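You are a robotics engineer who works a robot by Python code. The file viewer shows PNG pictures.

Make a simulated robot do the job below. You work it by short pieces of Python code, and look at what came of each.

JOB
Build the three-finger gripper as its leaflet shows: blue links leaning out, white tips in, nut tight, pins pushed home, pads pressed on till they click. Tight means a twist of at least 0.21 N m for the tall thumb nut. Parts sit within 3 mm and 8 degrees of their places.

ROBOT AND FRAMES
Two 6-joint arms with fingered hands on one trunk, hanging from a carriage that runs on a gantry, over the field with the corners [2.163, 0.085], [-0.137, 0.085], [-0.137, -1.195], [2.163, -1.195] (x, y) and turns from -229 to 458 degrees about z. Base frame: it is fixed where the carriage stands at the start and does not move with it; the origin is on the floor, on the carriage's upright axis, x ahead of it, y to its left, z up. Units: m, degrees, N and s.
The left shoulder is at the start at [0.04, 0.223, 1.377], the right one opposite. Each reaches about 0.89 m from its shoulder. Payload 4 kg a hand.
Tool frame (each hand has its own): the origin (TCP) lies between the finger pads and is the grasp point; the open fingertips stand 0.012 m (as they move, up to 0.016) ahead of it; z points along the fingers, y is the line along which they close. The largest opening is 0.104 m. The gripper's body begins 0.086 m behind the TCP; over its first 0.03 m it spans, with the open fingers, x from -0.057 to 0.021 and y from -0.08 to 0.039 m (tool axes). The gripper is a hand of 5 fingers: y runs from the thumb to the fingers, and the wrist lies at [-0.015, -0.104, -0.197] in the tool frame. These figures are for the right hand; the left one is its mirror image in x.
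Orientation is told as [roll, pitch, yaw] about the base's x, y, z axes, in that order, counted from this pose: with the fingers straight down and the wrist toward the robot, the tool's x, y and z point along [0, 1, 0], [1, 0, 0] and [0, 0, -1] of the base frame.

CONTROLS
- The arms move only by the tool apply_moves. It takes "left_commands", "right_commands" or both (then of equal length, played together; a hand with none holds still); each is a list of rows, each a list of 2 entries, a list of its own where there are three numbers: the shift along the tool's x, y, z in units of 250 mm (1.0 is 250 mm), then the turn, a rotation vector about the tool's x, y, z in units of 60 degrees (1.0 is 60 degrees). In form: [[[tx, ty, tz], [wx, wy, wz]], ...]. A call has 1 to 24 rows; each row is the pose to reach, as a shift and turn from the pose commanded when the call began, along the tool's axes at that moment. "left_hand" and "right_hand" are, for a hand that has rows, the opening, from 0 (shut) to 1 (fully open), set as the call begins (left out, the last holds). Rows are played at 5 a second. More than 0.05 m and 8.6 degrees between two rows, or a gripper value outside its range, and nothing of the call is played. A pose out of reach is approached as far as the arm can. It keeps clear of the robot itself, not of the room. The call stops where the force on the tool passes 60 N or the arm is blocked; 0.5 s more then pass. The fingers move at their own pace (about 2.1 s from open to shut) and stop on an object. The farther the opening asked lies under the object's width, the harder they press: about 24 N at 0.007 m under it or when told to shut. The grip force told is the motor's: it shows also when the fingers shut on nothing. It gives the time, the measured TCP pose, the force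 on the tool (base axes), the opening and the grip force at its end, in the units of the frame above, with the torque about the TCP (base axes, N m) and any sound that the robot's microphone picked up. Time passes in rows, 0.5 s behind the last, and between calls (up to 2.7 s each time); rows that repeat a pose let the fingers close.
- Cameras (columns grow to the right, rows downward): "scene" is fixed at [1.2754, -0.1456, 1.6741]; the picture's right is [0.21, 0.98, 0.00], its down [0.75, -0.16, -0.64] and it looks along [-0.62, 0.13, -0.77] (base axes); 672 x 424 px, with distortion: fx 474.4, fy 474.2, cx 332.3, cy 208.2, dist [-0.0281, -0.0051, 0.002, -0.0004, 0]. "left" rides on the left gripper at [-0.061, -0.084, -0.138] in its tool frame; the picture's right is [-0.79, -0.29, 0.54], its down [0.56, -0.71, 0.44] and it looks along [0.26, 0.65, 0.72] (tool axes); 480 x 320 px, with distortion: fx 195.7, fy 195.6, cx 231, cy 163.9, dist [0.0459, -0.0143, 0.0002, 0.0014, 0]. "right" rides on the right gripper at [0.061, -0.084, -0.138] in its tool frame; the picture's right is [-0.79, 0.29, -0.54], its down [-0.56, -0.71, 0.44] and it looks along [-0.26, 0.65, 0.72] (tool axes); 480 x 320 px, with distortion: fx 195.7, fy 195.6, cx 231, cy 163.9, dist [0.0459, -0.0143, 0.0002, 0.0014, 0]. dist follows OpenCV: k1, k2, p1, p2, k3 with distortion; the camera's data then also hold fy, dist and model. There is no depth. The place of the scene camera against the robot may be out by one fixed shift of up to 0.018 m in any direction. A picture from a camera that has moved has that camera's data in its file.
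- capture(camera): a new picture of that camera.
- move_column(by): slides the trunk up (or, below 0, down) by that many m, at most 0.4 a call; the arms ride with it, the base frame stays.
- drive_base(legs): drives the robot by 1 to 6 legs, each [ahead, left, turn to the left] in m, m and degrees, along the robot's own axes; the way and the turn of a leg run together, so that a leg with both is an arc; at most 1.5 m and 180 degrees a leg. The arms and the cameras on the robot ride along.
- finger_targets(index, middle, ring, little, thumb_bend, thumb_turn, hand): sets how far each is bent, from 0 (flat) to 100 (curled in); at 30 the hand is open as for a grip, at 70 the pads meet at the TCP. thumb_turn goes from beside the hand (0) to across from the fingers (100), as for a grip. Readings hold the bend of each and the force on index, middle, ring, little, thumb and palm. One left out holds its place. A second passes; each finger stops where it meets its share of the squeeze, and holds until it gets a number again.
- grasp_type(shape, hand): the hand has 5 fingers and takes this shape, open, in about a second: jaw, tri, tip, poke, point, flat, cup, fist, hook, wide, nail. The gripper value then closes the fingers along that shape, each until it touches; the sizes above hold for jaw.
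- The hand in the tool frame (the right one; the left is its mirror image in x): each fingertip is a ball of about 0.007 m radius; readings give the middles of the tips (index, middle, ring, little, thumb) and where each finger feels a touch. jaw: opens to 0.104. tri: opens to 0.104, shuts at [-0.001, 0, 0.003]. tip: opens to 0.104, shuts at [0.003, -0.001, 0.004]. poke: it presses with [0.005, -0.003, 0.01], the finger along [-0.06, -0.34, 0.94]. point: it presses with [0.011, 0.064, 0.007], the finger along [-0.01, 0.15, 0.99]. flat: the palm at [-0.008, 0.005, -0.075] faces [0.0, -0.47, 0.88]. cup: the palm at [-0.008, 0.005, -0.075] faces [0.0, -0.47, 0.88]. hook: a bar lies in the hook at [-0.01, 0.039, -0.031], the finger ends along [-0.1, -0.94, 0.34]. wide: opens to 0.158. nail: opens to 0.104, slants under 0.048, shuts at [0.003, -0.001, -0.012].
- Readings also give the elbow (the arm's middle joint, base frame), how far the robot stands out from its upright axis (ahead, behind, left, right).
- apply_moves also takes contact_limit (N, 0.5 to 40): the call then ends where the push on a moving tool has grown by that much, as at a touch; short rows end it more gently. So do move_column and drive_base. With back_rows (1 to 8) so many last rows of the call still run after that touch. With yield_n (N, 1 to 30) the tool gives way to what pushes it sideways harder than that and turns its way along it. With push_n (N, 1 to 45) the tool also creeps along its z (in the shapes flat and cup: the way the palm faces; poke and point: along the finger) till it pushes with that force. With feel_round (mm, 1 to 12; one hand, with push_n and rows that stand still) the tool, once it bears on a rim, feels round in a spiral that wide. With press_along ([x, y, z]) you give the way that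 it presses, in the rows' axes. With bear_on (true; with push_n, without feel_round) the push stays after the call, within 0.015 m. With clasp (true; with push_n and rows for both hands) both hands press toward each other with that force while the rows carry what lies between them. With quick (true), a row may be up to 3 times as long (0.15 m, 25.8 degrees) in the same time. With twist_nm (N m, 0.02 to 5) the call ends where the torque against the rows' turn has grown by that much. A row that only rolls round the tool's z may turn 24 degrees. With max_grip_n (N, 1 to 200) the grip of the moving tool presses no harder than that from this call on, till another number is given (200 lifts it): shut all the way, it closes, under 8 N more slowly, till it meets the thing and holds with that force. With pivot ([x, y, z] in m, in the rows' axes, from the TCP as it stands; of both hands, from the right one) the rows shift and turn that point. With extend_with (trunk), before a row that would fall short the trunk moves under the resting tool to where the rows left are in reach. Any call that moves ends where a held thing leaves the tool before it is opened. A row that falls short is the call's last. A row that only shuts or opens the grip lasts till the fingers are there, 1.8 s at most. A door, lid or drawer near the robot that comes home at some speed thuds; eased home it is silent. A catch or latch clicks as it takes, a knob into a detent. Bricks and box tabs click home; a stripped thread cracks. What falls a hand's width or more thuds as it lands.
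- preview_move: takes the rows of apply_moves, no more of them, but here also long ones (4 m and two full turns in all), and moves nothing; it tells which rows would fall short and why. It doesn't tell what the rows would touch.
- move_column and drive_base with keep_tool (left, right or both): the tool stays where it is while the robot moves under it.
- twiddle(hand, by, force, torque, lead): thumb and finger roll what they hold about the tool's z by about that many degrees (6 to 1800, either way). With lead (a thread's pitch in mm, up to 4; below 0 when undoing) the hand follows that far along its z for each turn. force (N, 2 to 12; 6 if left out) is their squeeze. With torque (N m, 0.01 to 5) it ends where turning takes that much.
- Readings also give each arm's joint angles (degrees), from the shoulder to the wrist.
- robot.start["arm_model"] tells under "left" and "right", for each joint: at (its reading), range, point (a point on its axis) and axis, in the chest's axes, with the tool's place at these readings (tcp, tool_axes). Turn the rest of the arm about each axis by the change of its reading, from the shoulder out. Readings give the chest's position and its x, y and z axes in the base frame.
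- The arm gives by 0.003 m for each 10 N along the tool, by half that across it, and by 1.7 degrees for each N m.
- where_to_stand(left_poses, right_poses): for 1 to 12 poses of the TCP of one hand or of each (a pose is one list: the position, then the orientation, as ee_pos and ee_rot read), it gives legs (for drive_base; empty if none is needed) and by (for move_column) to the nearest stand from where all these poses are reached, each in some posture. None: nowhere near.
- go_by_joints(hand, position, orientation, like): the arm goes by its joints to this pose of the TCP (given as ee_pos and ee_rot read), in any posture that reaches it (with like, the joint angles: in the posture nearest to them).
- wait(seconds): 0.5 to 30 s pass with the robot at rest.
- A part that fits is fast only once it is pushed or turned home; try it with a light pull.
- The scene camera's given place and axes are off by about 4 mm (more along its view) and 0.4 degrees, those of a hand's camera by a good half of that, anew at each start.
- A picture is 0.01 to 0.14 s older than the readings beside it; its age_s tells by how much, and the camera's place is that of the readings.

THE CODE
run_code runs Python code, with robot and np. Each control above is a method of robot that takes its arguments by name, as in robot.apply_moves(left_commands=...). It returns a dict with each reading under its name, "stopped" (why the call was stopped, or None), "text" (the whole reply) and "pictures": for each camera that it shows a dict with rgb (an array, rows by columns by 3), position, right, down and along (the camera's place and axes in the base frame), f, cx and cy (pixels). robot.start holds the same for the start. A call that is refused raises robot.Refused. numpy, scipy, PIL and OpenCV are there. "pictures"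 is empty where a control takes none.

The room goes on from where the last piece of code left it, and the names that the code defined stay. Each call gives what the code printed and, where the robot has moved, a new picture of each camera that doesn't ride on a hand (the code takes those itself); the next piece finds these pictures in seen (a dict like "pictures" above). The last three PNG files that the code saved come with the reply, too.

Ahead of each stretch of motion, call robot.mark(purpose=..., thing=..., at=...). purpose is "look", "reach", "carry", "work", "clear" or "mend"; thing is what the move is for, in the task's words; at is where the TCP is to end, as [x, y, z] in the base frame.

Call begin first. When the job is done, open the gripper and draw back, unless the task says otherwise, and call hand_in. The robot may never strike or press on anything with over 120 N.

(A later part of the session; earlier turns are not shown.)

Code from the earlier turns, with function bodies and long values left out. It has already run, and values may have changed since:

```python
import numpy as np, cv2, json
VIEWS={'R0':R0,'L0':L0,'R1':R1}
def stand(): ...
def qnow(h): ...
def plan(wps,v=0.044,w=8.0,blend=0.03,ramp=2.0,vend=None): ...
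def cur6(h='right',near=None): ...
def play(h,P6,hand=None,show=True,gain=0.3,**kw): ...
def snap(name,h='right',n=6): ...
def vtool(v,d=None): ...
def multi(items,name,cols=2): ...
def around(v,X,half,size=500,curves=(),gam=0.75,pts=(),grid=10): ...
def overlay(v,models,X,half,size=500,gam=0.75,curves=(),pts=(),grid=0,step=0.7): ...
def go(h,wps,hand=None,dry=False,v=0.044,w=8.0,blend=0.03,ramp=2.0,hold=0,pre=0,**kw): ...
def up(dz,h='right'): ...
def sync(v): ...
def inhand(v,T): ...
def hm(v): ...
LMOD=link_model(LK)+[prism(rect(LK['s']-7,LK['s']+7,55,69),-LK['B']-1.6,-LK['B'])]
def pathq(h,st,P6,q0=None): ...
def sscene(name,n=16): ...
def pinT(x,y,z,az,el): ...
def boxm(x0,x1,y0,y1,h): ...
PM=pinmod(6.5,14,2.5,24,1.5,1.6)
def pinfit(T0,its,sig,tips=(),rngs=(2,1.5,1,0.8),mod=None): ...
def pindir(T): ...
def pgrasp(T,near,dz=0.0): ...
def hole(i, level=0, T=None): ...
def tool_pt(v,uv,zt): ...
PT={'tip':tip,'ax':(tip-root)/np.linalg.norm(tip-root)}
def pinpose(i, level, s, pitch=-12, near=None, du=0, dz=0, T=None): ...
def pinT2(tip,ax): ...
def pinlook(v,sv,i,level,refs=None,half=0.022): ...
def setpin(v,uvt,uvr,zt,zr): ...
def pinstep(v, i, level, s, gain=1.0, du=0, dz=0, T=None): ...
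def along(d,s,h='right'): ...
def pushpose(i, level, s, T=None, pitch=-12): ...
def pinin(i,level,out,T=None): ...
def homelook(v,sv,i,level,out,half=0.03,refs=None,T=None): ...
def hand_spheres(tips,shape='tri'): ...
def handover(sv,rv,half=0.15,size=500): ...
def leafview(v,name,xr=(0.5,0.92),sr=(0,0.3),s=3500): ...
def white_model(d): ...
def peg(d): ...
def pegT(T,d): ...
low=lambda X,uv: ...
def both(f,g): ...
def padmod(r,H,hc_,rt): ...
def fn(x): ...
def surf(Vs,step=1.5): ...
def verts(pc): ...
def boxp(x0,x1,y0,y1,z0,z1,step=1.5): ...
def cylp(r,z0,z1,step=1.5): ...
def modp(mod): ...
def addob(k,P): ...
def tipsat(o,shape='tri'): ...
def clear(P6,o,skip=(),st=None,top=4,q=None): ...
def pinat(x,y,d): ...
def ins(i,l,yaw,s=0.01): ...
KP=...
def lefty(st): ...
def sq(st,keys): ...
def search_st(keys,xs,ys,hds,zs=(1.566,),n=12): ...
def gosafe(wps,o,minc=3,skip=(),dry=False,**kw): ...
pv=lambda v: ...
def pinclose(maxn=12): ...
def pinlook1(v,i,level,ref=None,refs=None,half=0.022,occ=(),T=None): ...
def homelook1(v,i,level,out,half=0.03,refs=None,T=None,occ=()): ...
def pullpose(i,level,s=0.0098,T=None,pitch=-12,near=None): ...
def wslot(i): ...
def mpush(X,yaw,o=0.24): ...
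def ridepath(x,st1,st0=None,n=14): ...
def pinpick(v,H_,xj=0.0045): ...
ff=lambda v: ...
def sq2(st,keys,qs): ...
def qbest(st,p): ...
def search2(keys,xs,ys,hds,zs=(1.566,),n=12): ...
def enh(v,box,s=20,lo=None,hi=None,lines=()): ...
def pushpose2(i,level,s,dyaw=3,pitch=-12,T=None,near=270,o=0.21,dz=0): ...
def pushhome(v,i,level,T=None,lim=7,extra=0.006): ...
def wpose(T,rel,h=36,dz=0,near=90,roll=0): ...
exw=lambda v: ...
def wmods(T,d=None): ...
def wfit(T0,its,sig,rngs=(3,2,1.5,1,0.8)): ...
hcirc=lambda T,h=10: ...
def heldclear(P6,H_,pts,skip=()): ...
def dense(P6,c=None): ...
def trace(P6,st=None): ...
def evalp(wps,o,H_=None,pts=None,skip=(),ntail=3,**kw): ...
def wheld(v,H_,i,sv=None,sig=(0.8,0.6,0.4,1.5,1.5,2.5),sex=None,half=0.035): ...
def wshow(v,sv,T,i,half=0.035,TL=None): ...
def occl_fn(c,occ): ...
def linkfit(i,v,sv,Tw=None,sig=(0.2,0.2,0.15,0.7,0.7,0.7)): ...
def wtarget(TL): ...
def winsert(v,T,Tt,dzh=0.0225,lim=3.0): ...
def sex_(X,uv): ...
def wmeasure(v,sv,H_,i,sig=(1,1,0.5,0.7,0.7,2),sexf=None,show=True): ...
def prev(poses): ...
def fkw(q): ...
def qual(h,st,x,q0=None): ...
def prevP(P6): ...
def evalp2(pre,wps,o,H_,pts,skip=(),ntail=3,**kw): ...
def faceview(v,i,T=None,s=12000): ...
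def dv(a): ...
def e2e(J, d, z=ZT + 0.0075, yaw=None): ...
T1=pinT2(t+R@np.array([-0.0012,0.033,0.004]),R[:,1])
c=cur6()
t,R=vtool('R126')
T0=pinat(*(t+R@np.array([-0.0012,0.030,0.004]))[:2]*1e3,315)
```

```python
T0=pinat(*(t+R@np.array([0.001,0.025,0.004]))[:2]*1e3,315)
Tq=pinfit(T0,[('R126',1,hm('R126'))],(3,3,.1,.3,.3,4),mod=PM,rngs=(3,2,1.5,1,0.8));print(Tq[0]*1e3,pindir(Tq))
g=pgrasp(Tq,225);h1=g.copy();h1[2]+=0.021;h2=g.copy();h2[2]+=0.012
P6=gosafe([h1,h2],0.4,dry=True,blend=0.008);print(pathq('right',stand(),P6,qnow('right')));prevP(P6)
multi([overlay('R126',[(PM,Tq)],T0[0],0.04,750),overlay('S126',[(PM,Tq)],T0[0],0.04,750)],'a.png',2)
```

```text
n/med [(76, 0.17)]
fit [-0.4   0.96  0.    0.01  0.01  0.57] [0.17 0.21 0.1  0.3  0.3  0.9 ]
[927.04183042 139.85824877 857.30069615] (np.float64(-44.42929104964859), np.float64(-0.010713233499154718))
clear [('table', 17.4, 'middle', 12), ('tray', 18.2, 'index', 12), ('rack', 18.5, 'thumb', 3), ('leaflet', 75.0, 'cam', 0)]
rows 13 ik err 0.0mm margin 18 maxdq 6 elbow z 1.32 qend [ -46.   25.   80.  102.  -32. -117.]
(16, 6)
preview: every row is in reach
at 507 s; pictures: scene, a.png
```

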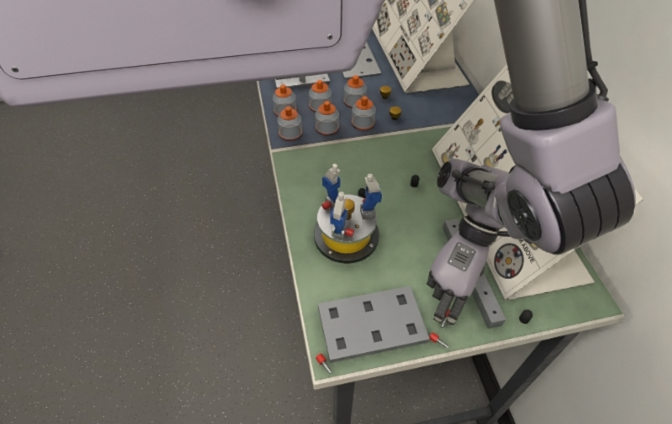

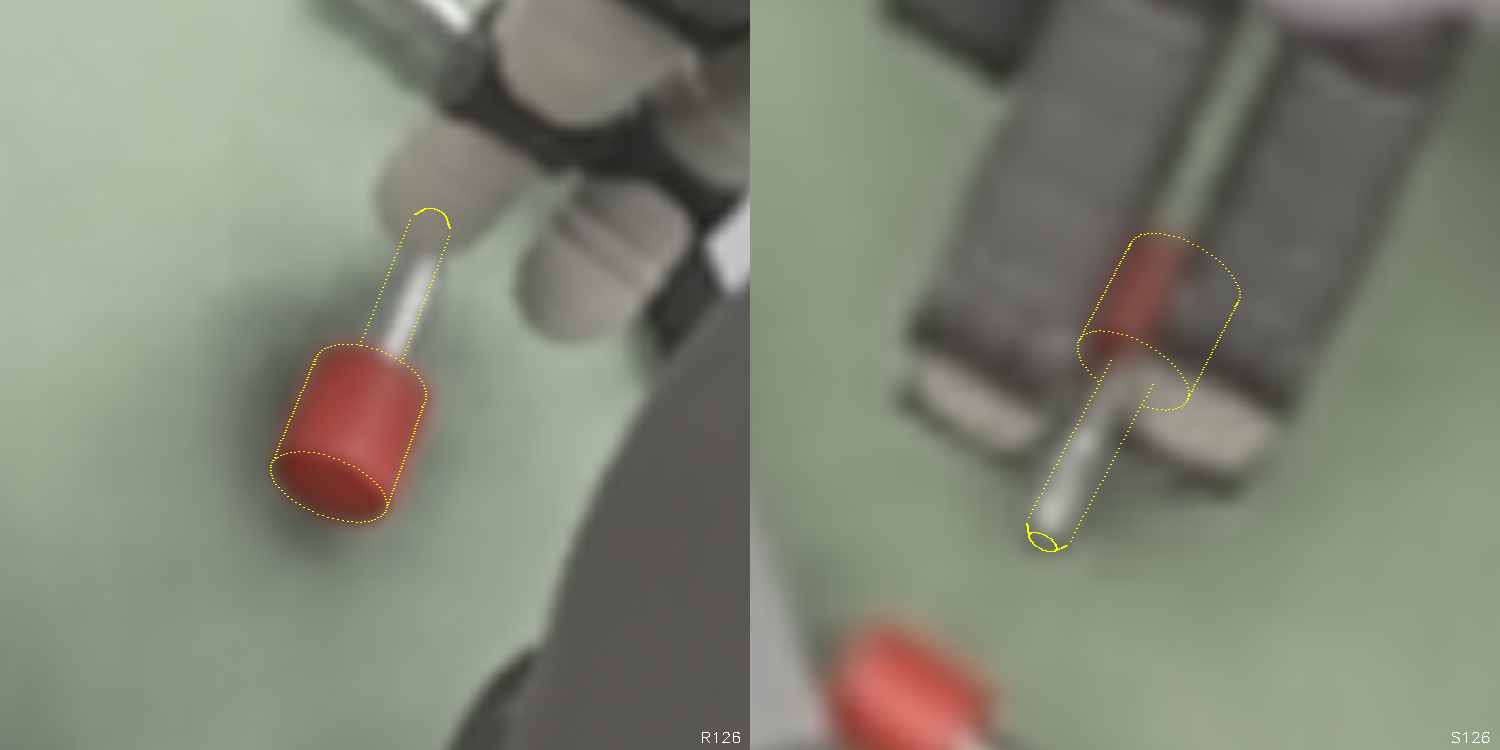

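```python
robot.mark(purpose='reach',thing='pin',at=[float(x) for x in g[:3]])
h2=g.copy();h2[2]+=0.005
P6=plan([cur6(near=315),h1],0.044,8,0.01,2);P6=np.r_[P6,plan([h1,h2],0.007,8,0.01,0)]
r=play('right',P6,hand=0.24)
snap('R127')
Tq=pinfit(Tq,[('R127',1,hm('R127'))],(2,2,.1,.3,.3,3),mod=PM)
H_=inhand('R127',Tq);print(H_[0]*1e3,H_[1][:,2]);print(np.array(VIEWS['R127']['tips'])[[0,1,4]]*1e3)
multi([overlay('R127',[(PM,Tq)],Tq[0],0.04,750),around('R127',Tq[0],0.04,750,grid=0)],'a.png',2)
```

```text
t 511.1 stopped: None
right pos [0.9229, 0.1409, 0.8656] rot [0.1, -0.2, -134.6] F [0.0, -0.3, 0.2] M [0.02, 0.04, -0.01] gap 0.026 grip 0.0 [0.0, 0.1, 0.0, 0.0, 0.0, 0.1]
["right joints allow a turn about the tool's z of: [40.0, -120.0]"]
  meas-cmd mm [-1.1 -1.9 -1.2]
n/med [(73, 0.25)]
fit [-0.81 -0.84  0.   -0.   -0.    0.21] [0.22 0.19 0.1  0.3  0.3  0.79]
[ 3.43796179 -0.24411324  8.17061531] [ 9.99980282e-01 -6.22089349e-03  8.58452266e-04]
[[  6.5  20.4   3.6]
 [-10.1  19.4   4. ]
 [  0.7 -20.8   2.9]]
at 511 s; pictures: scene, a.png
```

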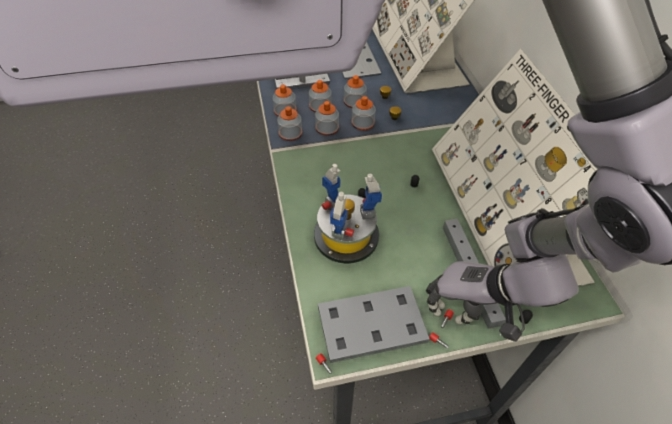

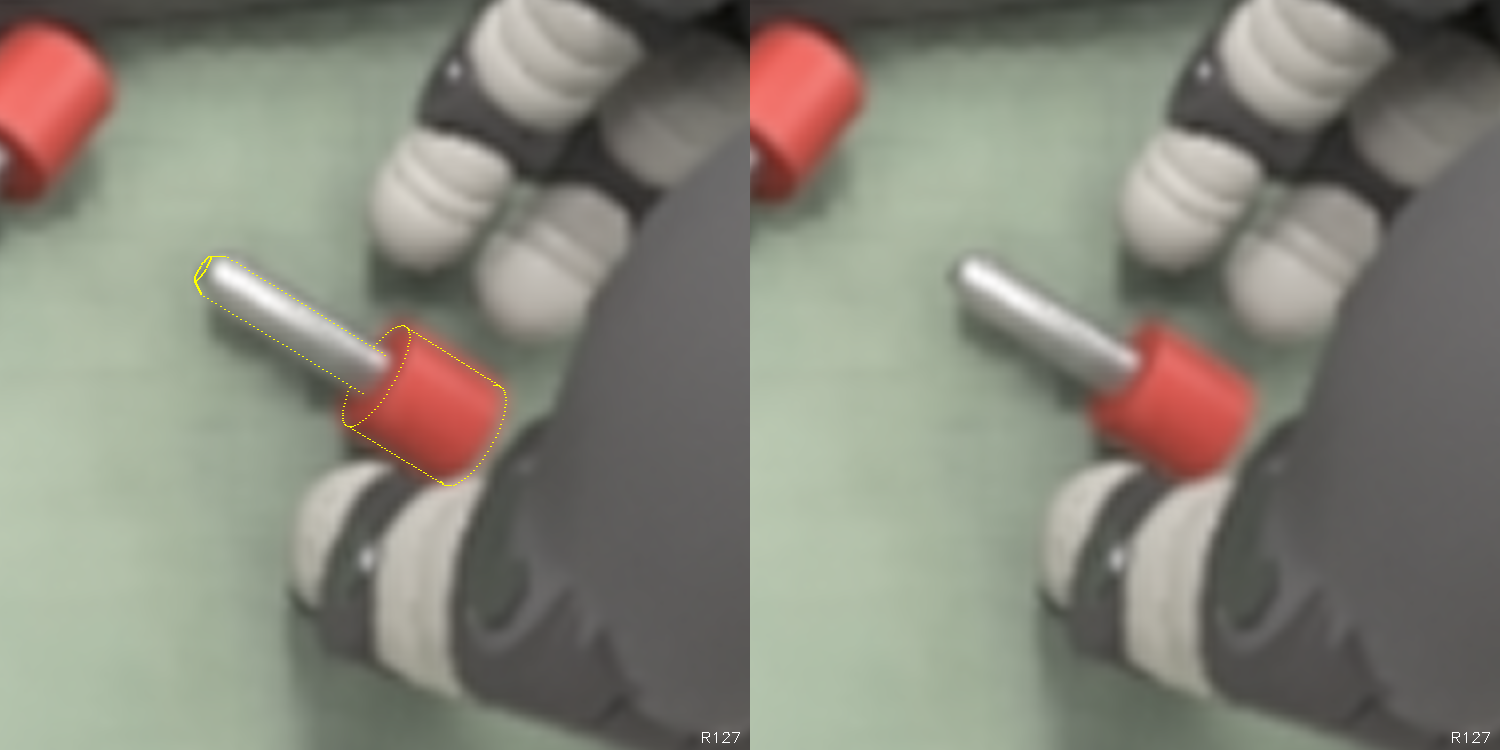

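```python
r=pinpick('R127',H_)
snap('R128')
print(r['right_finger_force'])
if r['right_finger_force']>5:
    robot.mark(purpose='carry',thing='upper pin',at=[float(x) for x in KP['s1Ux'][:3]])
    r=play('right',[up(z) for z in (0.002,0.005,0.009,0.015,0.020)],gain=0)
snap('R129')
print(np.array(VIEWS['R129']['tips'])[[0,1,4]]*1e3)
multi([enh('R128',(190,175,250,235),12),enh('R129',(190,175,250,235),12)],'a.png',2)
```

```text
t 512.3 stopped: None
right pos [0.9242, 0.1429, 0.8622] rot [0.1, -0.1, -134.6] F [0.6, -0.7, 3.6] M [0.03, -0.01, -0.02] gap 0.0262 grip 0.0 [0.4, 0.3, 0.0, 0.1, 2.6, 0.0]
["right joints allow a turn about the tool's z of: [40.0, -120.0]"]
t 514.0 stopped: None
right pos [0.9241, 0.1432, 0.8626] rot [0.2, 0.0, -134.6] F [0.4, 0.2, 1.6] M [0.06, 0.0, 0.0] gap 0.0074 grip 7.8 [3.6, 4.9, 0.0, 0.0, 8.6, 0.1]
["right joints allow a turn about the tool's z of: [40.0, -120.0]"]
[[  5.1   9.7   3.2]
 [ -9.6   7.8   4. ]
 [  0.  -14.8   2.9]]
7.8
t 515.4 stopped: None
right pos [0.9239, 0.1435, 0.8822] rot [0.2, -0.1, -134.6] F [-0.4, -0.4, 0.6] M [0.04, 0.0, -0.03] gap 0.0065 grip 8.1 [3.9, 5.0, 0.0, 0.1, 8.0, 0.0]
["right joints allow a turn about the tool's z of: [30.0, -120.0]"]
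  meas-cmd mm [-0.2  0.3 -0.4]
[[  6.3   8.9   3.6]
 [ -9.6   7.8   4. ]
 [  0.  -14.8   2.9]]
at 515 s; pictures: scene, a.png
```

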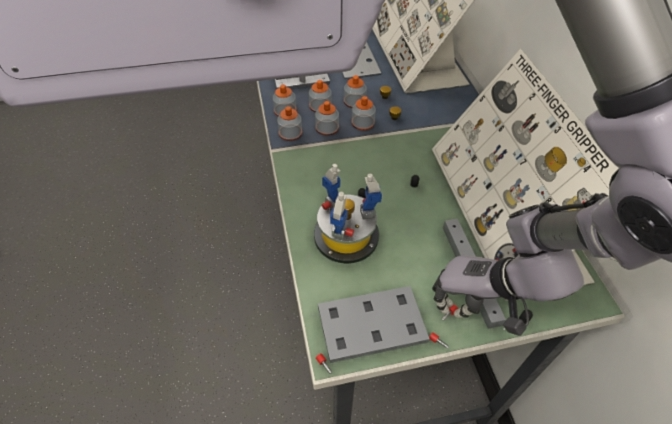

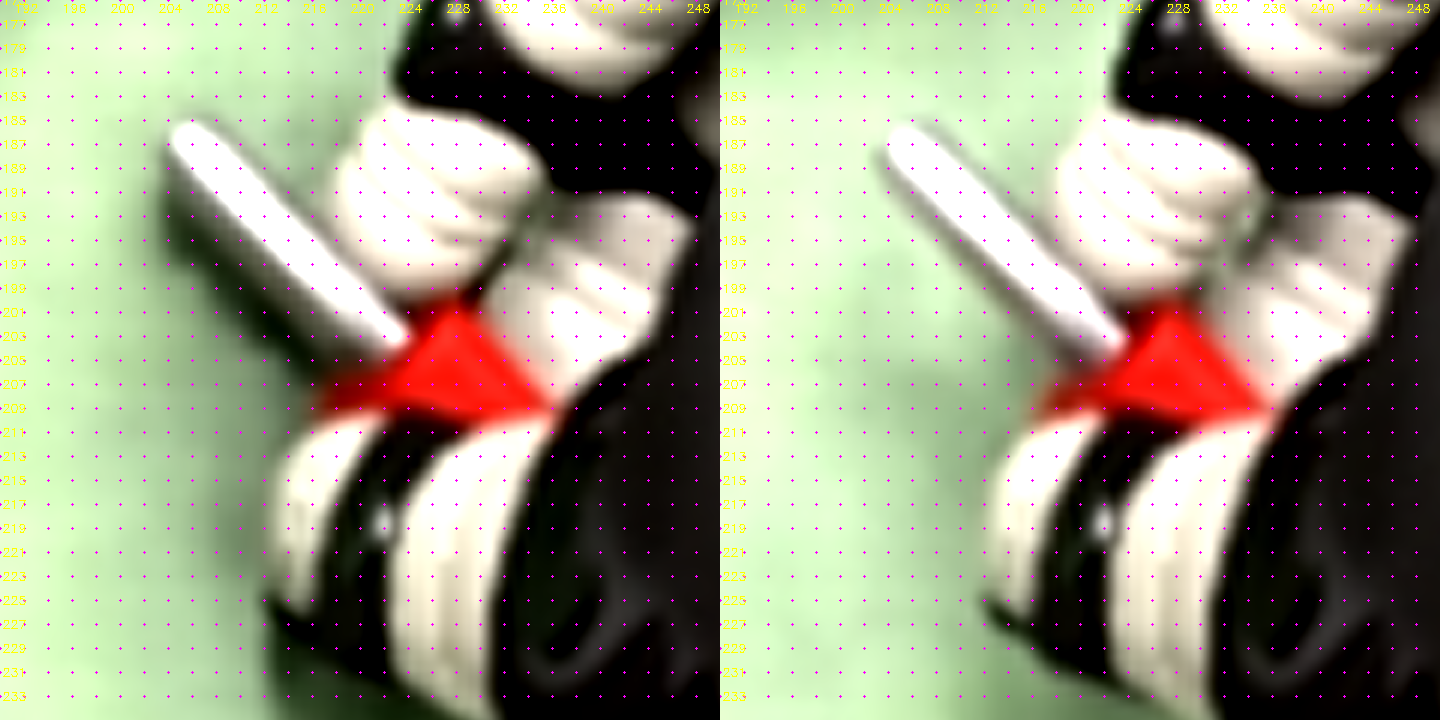

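```python
sscene('S129')
setpin('R129',(204.3,186.3),(221.8,204.0),0.0052,0.0052);print(PT['ax'],np.degrees(np.arctan2(PT['ax'][1],PT['ax'][0])))
t,R=vtool('R129');Tp=pinT2(t+R@PT['tip'],R@PT['ax'])
multi([overlay('R129',[(PM,Tp)],Tp[0],0.03,750),overlay('S129',[(PM,Tp)],Tp[0],0.03,750),around('R129',Tp[0],0.03,750,grid=0),around('S129',Tp[0],0.03,750,grid=0)],'a.png',2)
for pitch in (-12,-6,0):
  for s in (0.005,-0.011):
    x=pinpose(1,1,s,pitch=pitch,near=280);print(pitch,s,x.round(4),clear(x,0.08,st=stand()),qbest(stand(),x))
  x=pushpose2(1,1,0.019,near=280,pitch=pitch);print('push',clear(x,0.21,st=stand()))
```

```text
tip [25.48  5.92  5.2 ] root [3.5  0.16 5.2 ] len 22.72
[0.96727207 0.25374149 0.        ] 14.699025274721178
-12 0.005 [ 6.618000e-01  5.210000e-02  9.849000e-01 -3.087200e+00 -1.160170e+01
  2.824195e+02] [('wslot1', np.float64(11.3), 'index', 0), ('link1', np.float64(12.8), 'index', 0), ('wslot2', np.float64(23.7), 'middle', 0), ('link2', np.float64(31.1), 'middle', 0)] 24
-12 -0.011 [ 6.777000e-01  5.130000e-02  9.849000e-01 -3.087200e+00 -1.160170e+01
  2.824195e+02] [('wslot1', np.float64(-3.9), 'index', 0), ('link1', np.float64(-2.5), 'index', 0), ('wslot2', np.float64(22.1), 'middle', 0), ('link2', np.float64(31.2), 'middle', 0)] 25
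push [('link1', np.float64(10.0), 'index', 0), ('wslot1', np.float64(11.3), 'index', 0), ('wslot2', np.float64(36.1), 'middle', 0), ('pinL1', np.float64(39.8), 'index', 0)]
-6 0.005 [ 6.617000e-01  5.150000e-02  9.850000e-01 -1.527700e+00 -5.802900e+00
  2.821832e+02] [('wslot1', np.float64(11.1), 'index', 0), ('link1', np.float64(12.8), 'index', 0), ('wslot2', np.float64(18.8), 'middle', 0), ('link2', np.float64(27.8), 'middle', 0)] 23
-6 -0.011 [ 6.777000e-01  5.080000e-02  9.850000e-01 -1.527700e+00 -5.802900e+00
  2.821832e+02] [('wslot1', np.float64(-3.2), 'index', 0), ('link1', np.float64(-2.6), 'index', 0), ('wslot2', np.float64(16.9), 'middle', 0), ('link2', np.float64(28.2), 'middle', 0)] 23
push [('link1', np.float64(9.9), 'index', 0), ('wslot1', np.float64(11.0), 'index', 0), ('wslot2', np.float64(31.8), 'middle', 0), ('link2', np.float64(38.5), 'middle', 0)]
0 0.005 [6.617000e-01 5.100000e-02 9.849000e-01 0.000000e+00 0.000000e+00
 2.821058e+02] [('wslot1', np.float64(11.9), 'index', 0), ('link1', np.float64(12.7), 'index', 0), ('wslot2', np.float64(14.8), 'middle', 0), ('link2', np.float64(23.9), 'middle', 0)] 21
0 -0.011 [6.777000e-01 5.020000e-02 9.849000e-01 0.000000e+00 0.000000e+00
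 2.821058e+02] [('link1', np.float64(-2.6), 'index', 0), ('wslot1', np.float64(-0.8), 'index', 0), ('wslot2', np.float64(12.6), 'middle', 0), ('link2', np.float64(25.1), 'middle', 0)] 22
push [('link1', np.float64(9.8), 'index', 0), ('wslot1', np.float64(10.7), 'index', 0), ('wslot2', np.float64(27.9), 'middle', 0), ('link2', np.float64(34.6), 'middle', 0)]
at 515 s; pictures: a.png
```

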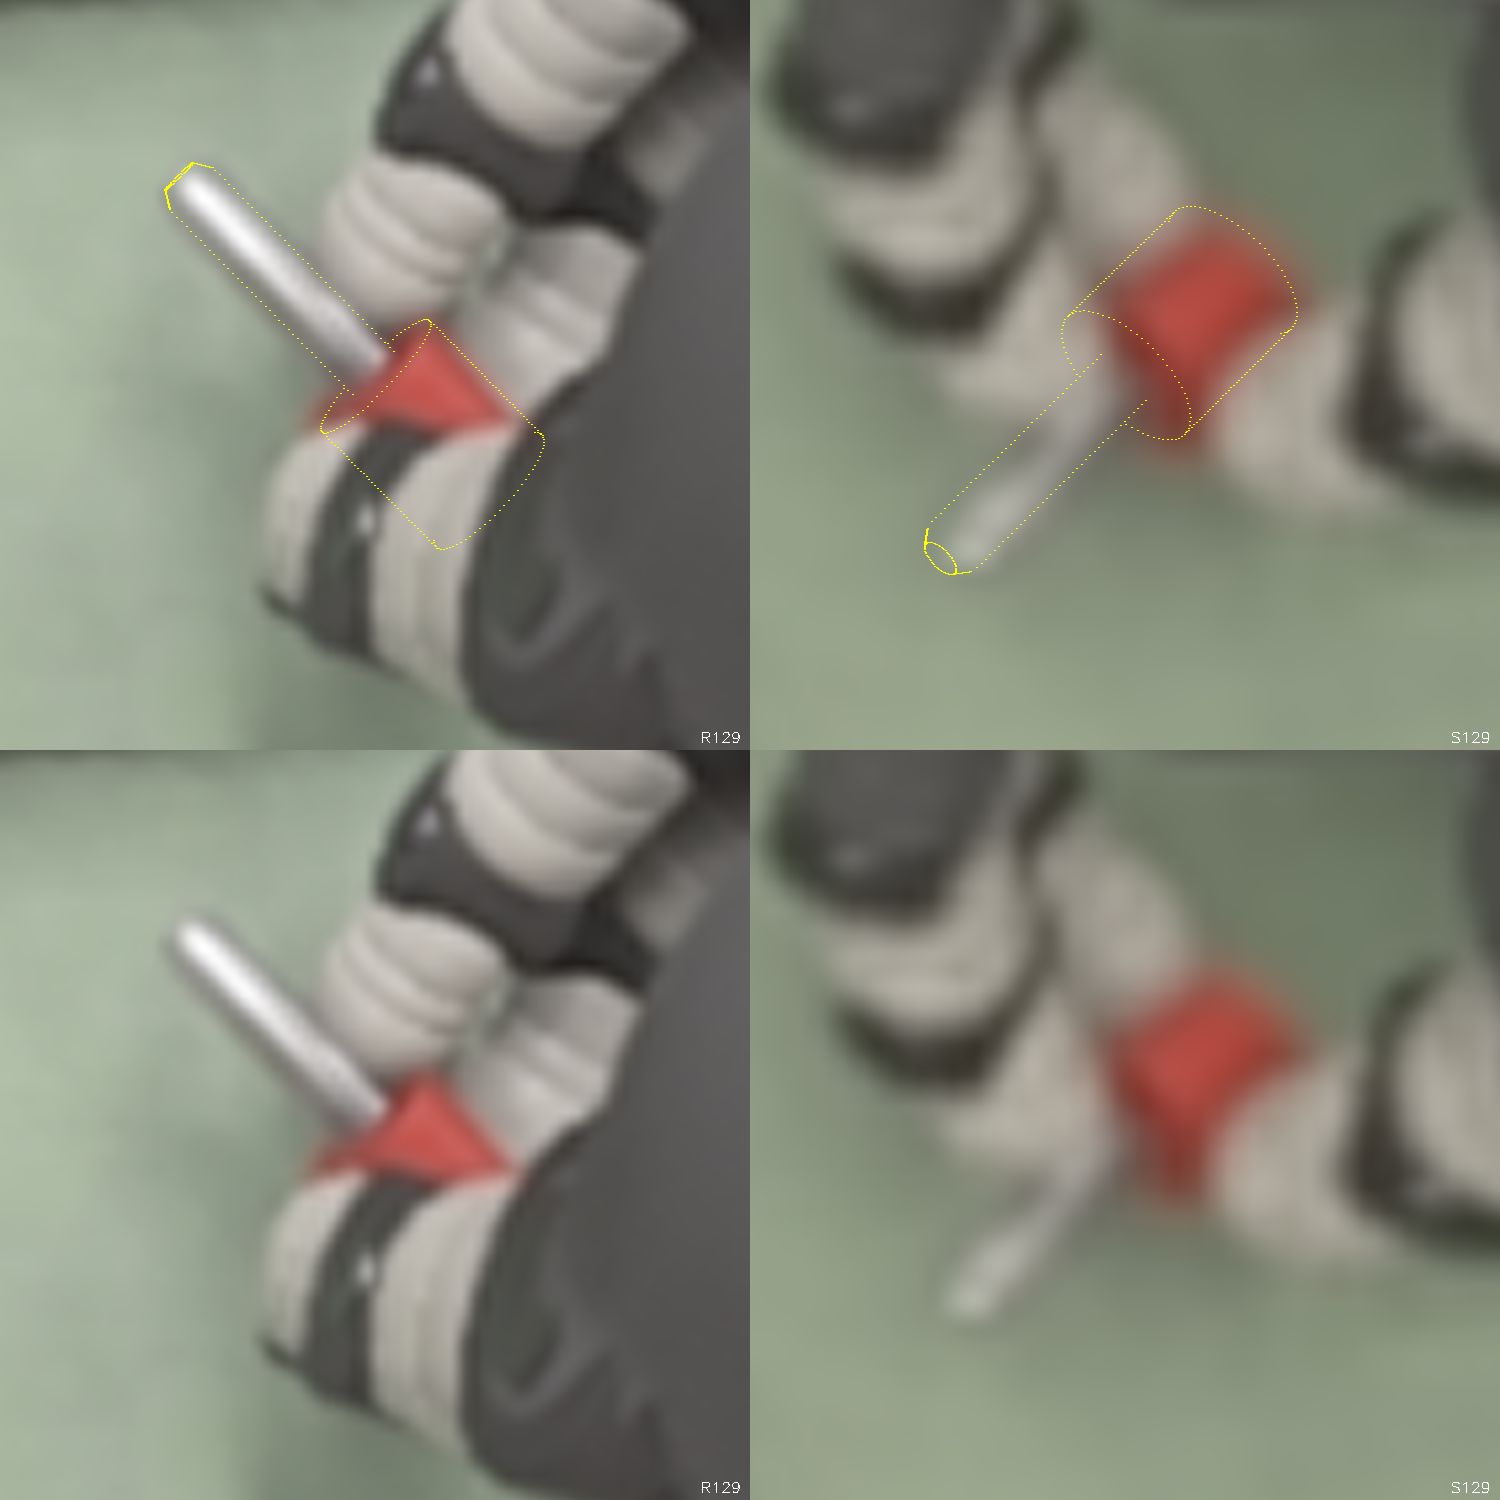

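```python
PIT=-4
x=pinpose(1,1,0.005,pitch=PIT,near=280);xa=pinpose(1,1,0.016,pitch=PIT,near=280)
xb=xa.copy();xb[:3]+=[0.004,0.055,0.0];xb[5]-=3
xc=np.array([0.76,0.135,0.965,0,-2,258.])
t,R=vtool('R129');HP=inhand('R129',Tp)
PPTS=np.array([[0,0,z] for z in (0,8,16,24)]+[[6.5*np.cos(a),6.5*np.sin(a),z] for a in np.arange(0,6.28,0.8) for z in (-14,0)])
P6=gosafe([xc,xb,xa,x],0.08,dry=True,blend=0.025,v=0.036);print(pathq('right',stand(),P6,qnow('right')));prevP(P6)
print(heldclear(dense(P6[:-2]),HP,PPTS))
```

```text
clear [('wslot1', 11.2, 'index', 11), ('link1', 12.8, 'index', 11), ('wslot2', 17.4, 'middle', 11), ('link2', 26.4, 'middle', 11)]
rows 12 ik err 0.1mm margin 18 maxdq 9 elbow z 1.28 qend [ -13.   13.   97.   52.  -93. -104.]
(17, 9)
preview: every row is in reach
(np.float64(22.0), 'link1', 36)
at 515 s; pictures: scene
```

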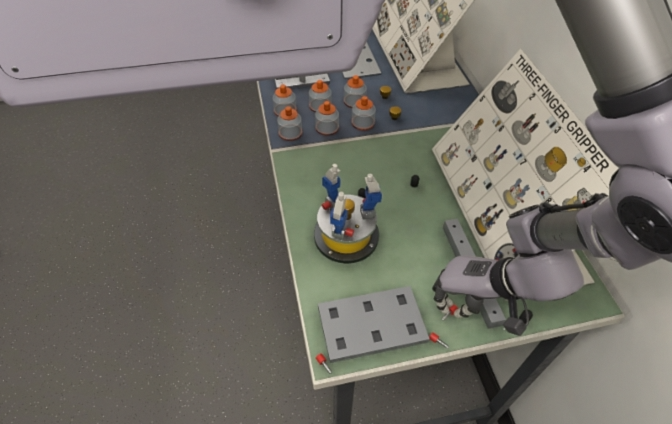

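```python
P6=plan([cur6(near=225),xc,xb,xa],0.036,8,0.025,2);P6=np.r_[P6,plan([xa,x],0.006,8,0.01,0)]
print(clear(dense(P6),0.08),heldclear(dense(P6[:-2]),HP,PPTS))
r=play('right',P6)
snap('R130');sscene('S130')
pinlook1('R130',1,1,ref='R129')
import shutil;shutil.copy('a.png','b.png')
multi([enh('R130',(190,170,250,230),12),around('S130',hole(1,1)[0],0.04,720,grid=0)],'a.png',2)
```

```text
[('wslot1', np.float64(11.2), 'index', 52), ('link1', np.float64(12.8), 'index', 52), ('wslot2', np.float64(17.4), 'middle', 52), ('link2', np.float64(26.4), 'middle', 52)] (np.float64(15.7), 'link1', 39)
t 518.6 stopped: None
right pos [0.6612, 0.0535, 0.9847] rot [-1.0, -4.0, -78.0] F [0.3, 0.2, -0.9] M [0.02, -0.01, 0.02] gap 0.0065 grip 8.5 [4.1, 4.8, 0.0, 0.0, 7.7, 0.0]
["right joints allow a turn about the tool's z of: [120.0, -40.0]"]
  meas-cmd mm [-0.5  2.2 -0.2]
n/med [(509, 0.22), (32, 0.32)]
R130 tool shift mm/deg [-0.99  0.17  0.09  0.    0.03 -0.02] sd [0.18 0.25 0.39 0.1  0.1  0.09]
tip rel hole (along,out,up) mm [-6.08  1.13 -0.51] axis [-0.1 -0.1]
at 519 s; pictures: scene, b.png, a.png
```

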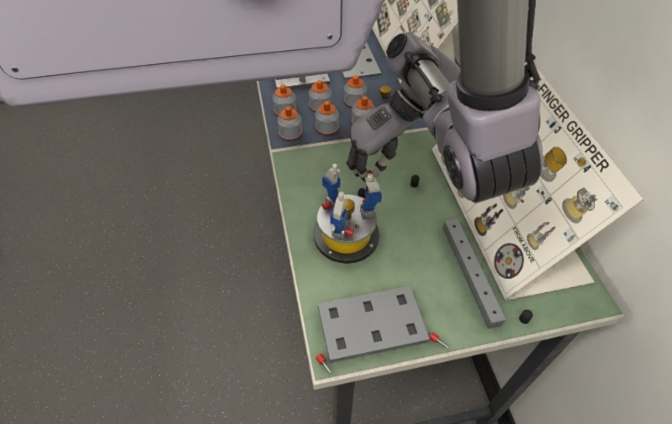

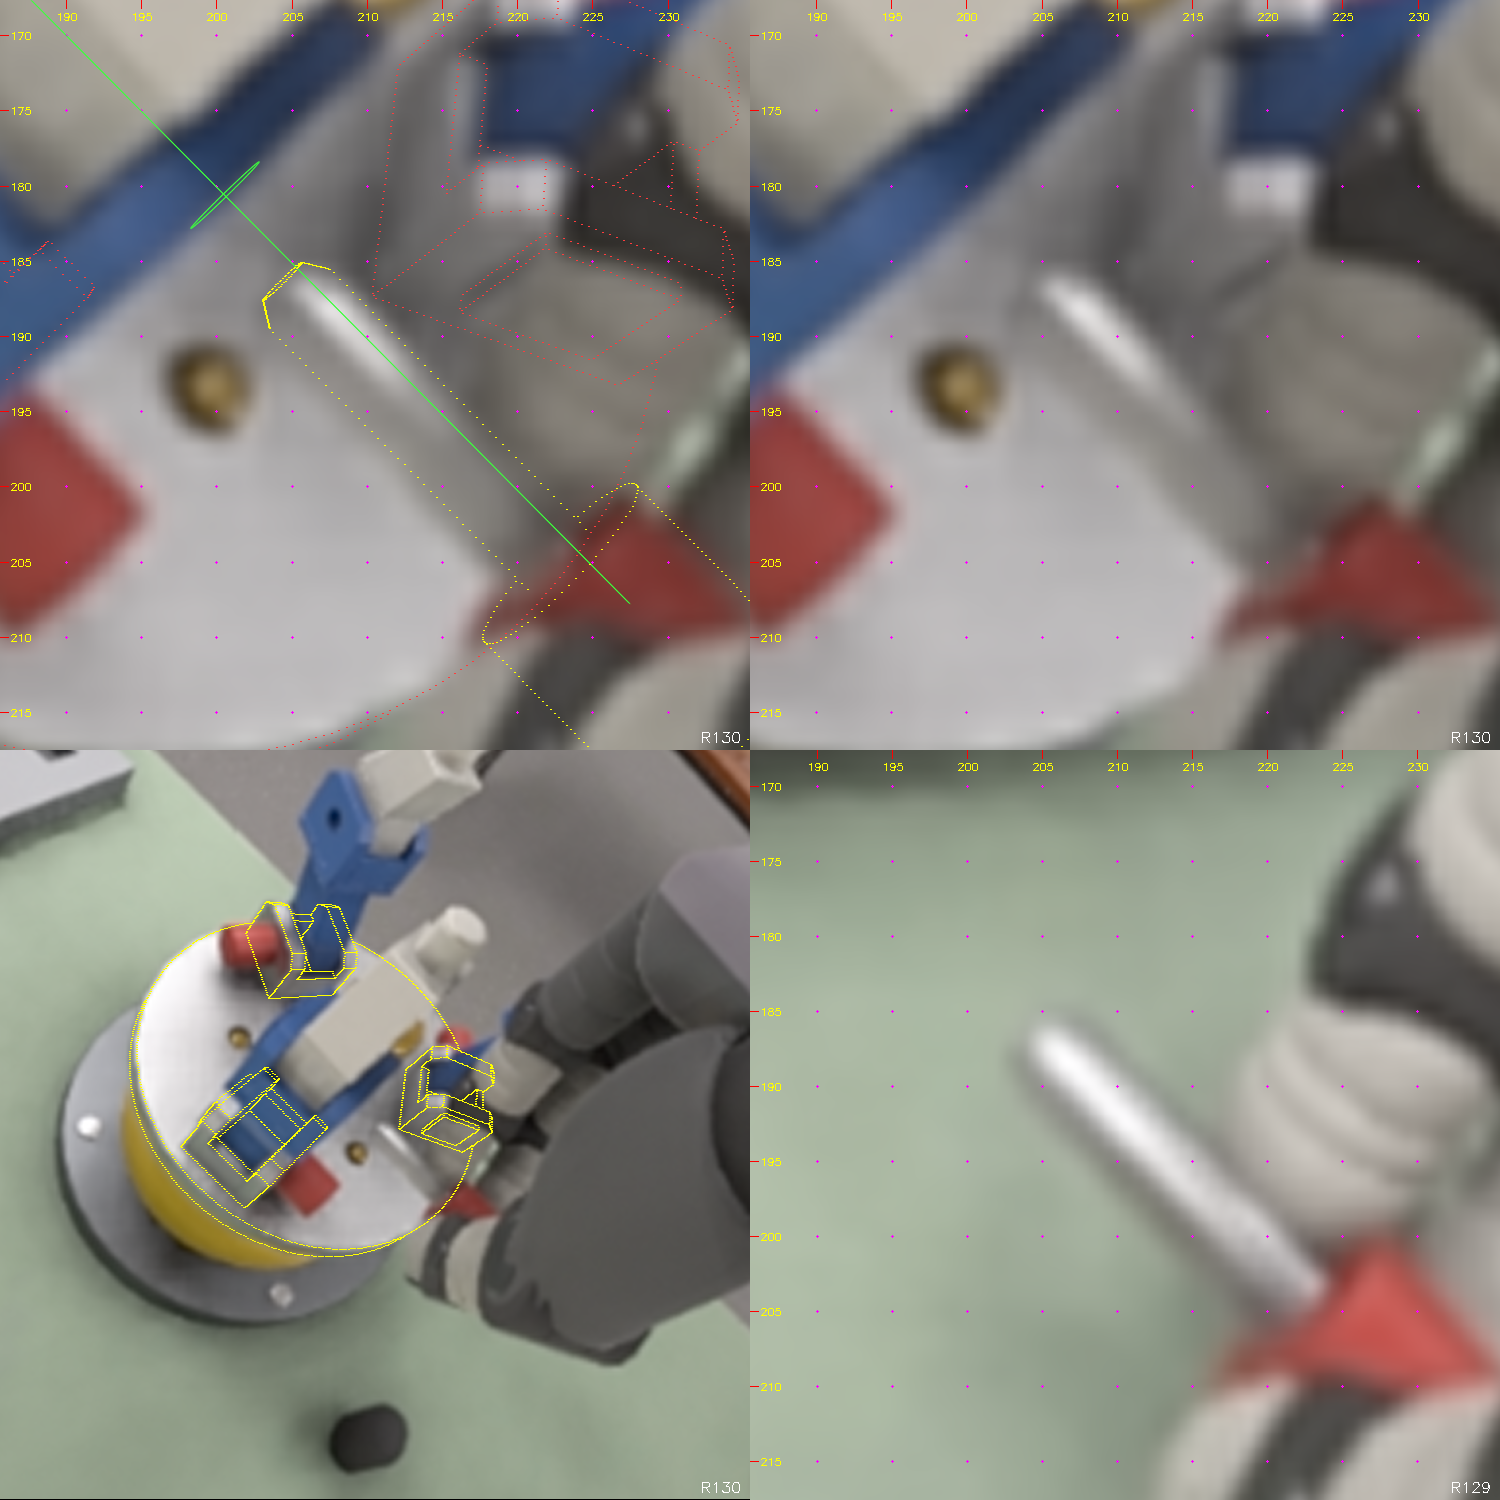

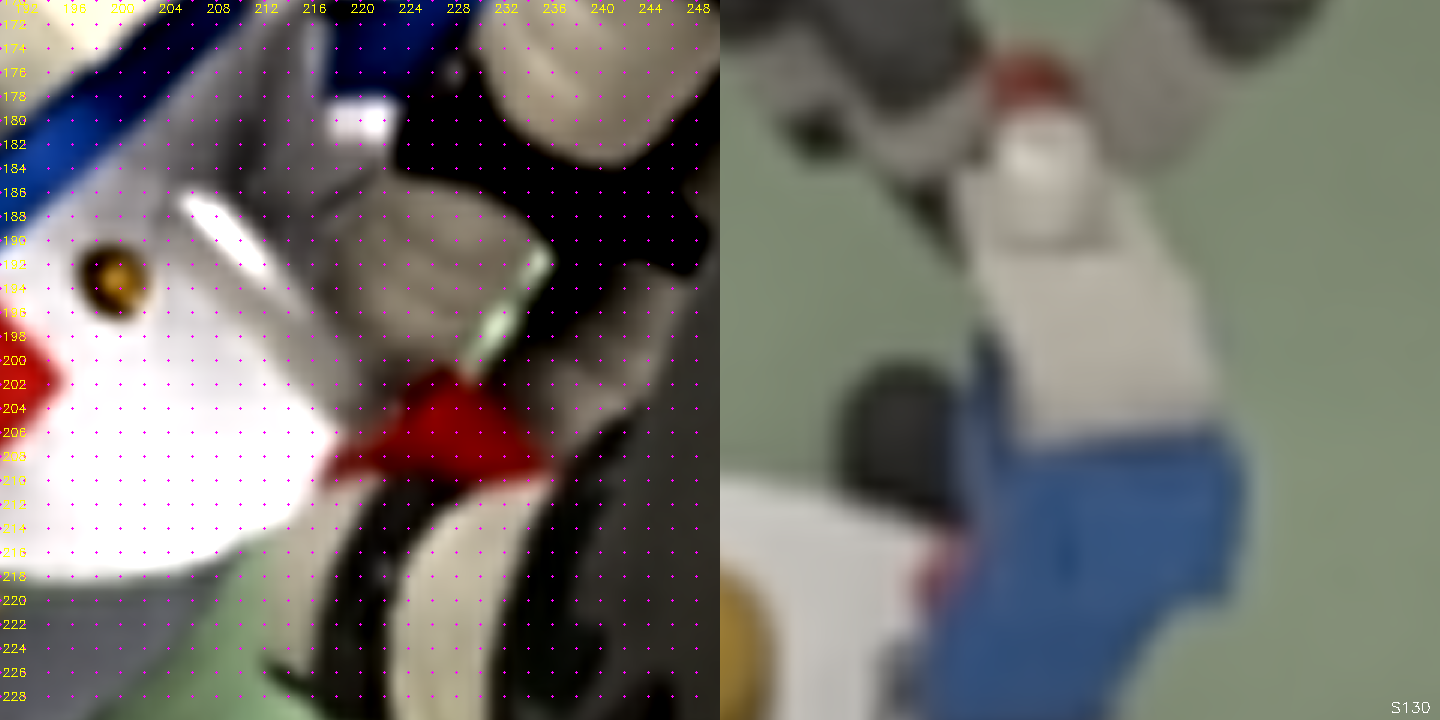

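```python
TL1=linkfit(1,'R130','S130',wslot(1))
p,d=hole(1,1);p2,d2=hole(1,1,TL1);u=np.cross([0,0,1.],d);print('hole shift (along,out,up)',(np.array([d,u,[0,0,1]])@(p2-p)*1e3).round(2),d2@u,d2[2])
TL0=linkfit(0,'R130','S130',wslot(0))
p,d=hole(0,1);p2,d2=hole(0,1,TL0);u=np.cross([0,0,1.],d);print('hole0 shift (along,out,up)',(np.array([d,u,[0,0,1]])@(p2-p)*1e3).round(2))
multi([overlay('R130',[(LMOD,TL1)],hole(1,1)[0],0.035,740),overlay('S130',[(LMOD,TL1)],hole(1,1)[0],0.035,740),overlay('R130',[(LMOD,TL0)],hole(0,1)[0],0.03,740),cv2.resize(faceview('R130',0,TL0,s=20000),(740,740))],'a.png',2)
```

```text
n/med [(165, 0.19), (182, 0.3)]
fit [ 0.04  0.02  0.01  0.1   0.06 -0.45] [0.19 0.19 0.14 0.2  0.19 0.43]
hole shift (along,out,up) [0.17 0.02 0.04] -0.007772472039424818 -0.0011319032044855343
n/med [(157, 0.26), (146, 0.23)]
fit [-0.01  0.01 -0.02 -0.16  0.04 -0.38] [0.18 0.19 0.14 0.29 0.22 0.54]
hole0 shift (along,out,up) [-0.11  0.   -0.05]
at 519 s; pictures: a.png
```

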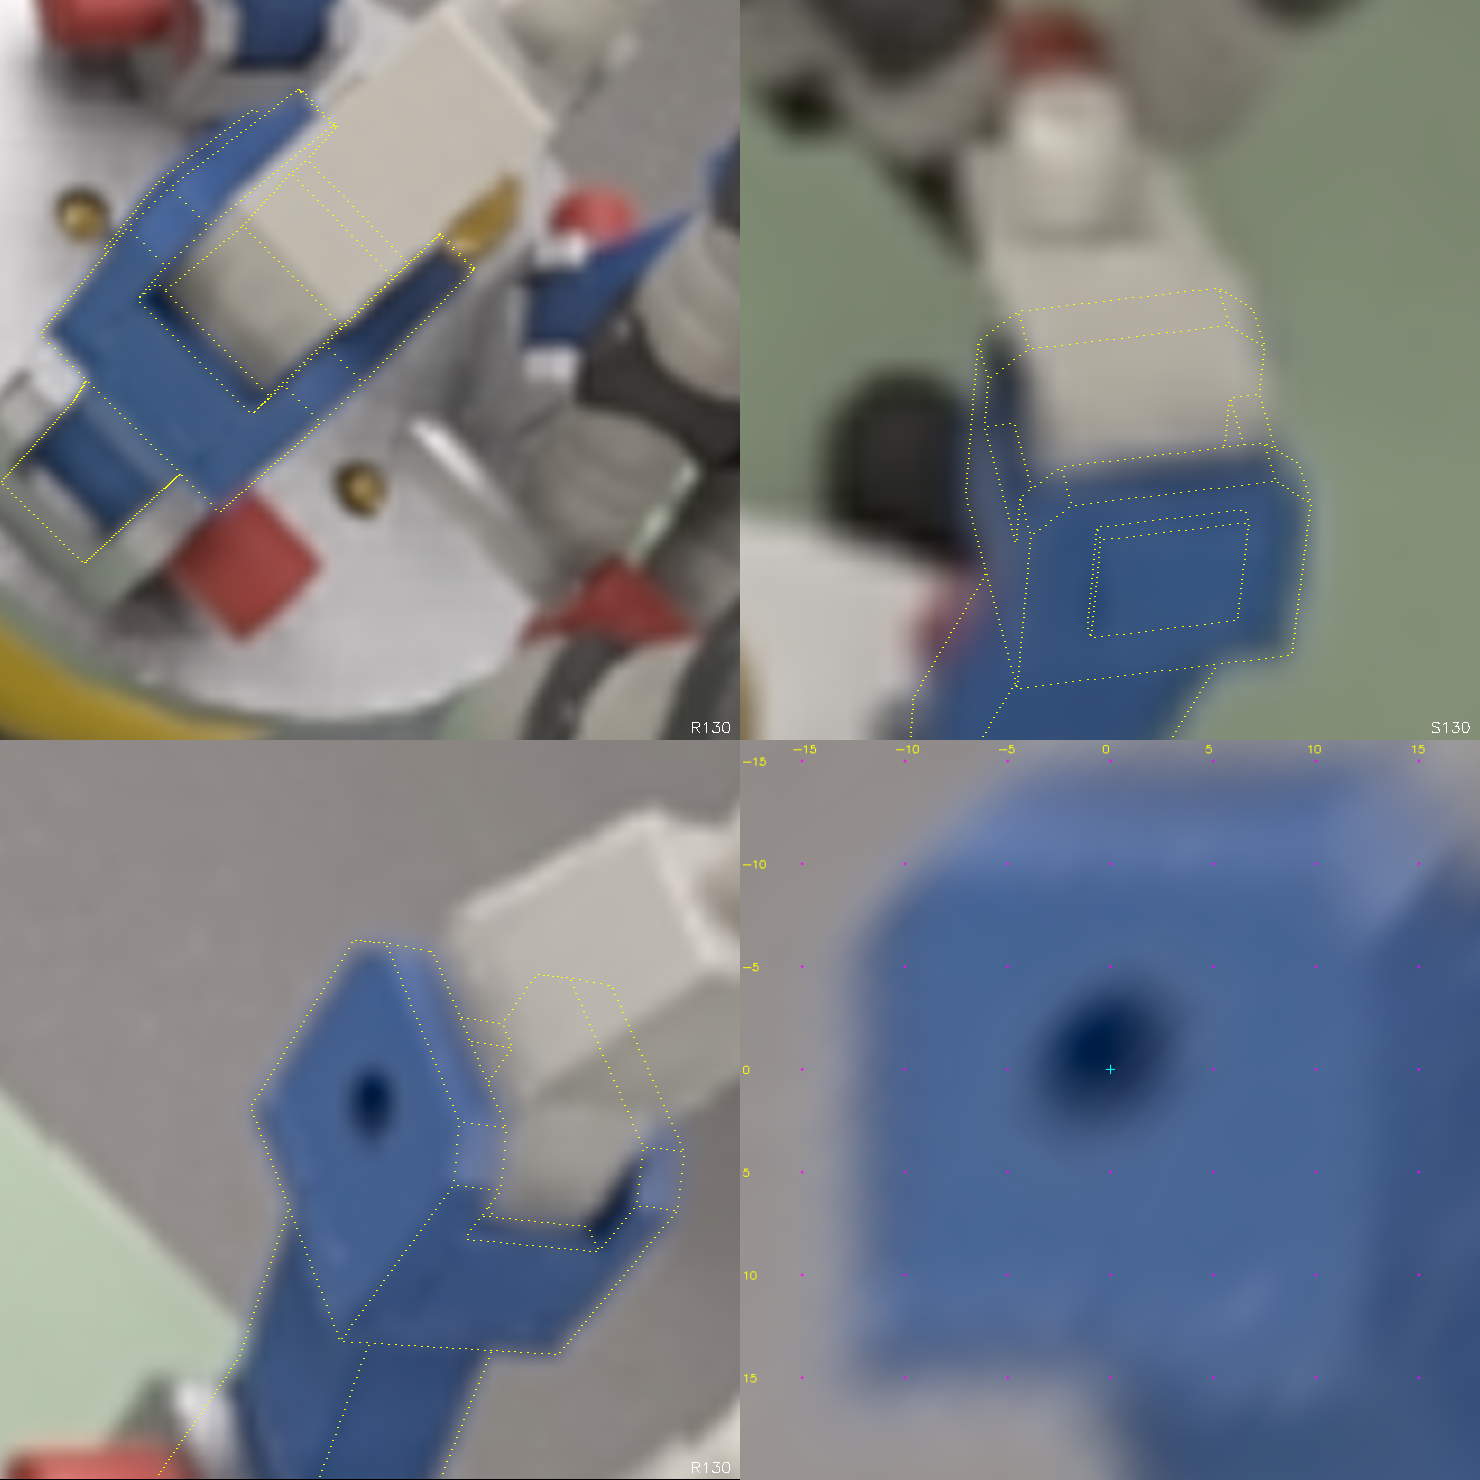

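```python
robot.mark(purpose='work',thing='upper pin',at=[float(x_) for x_ in pinpose(1,1,-0.009,pitch=PIT,near=280)[:3]])
sync('R130')
r=go('right',[pinstep('R130',1,1,0.002,.85),pinstep('R130',1,1,-0.010,.85)],v=0.002,ramp=0,blend=0.0003,contact_limit=2)
snap('R131');pinlook1('R131',1,1,ref='R130')
```

```text
rows 9 ik err 0.0mm margin 22 maxdq 0 elbow z 1.28 qend [ -16.   13.   99.   53.  -92. -104.]
t 520.7 stopped: None
right pos [0.6747, 0.0513, 0.9843] rot [-1.0, -4.0, -78.1] F [-0.8, 0.0, 0.2] M [-0.01, 0.01, -0.02] gap 0.0058 grip 8.3 [3.7, 5.2, 0.0, 0.0, 8.0, 0.1]
["right joints allow a turn about the tool's z of: [110.0, -40.0]"]
  meas-cmd mm [-2.   0.4 -0.6]
n/med [(441, 0.2), (27, 0.43)]
R131 tool shift mm/deg [-0.33 -0.25  0.39 -0.02 -0.   -0.01] sd [0.17 0.25 0.4  0.1  0.1  0.09]
tip rel hole (along,out,up) mm [ 9.09  0.45 -0.16] axis [-0.2  0. ]
at 522 s; pictures: scene, a.png
```

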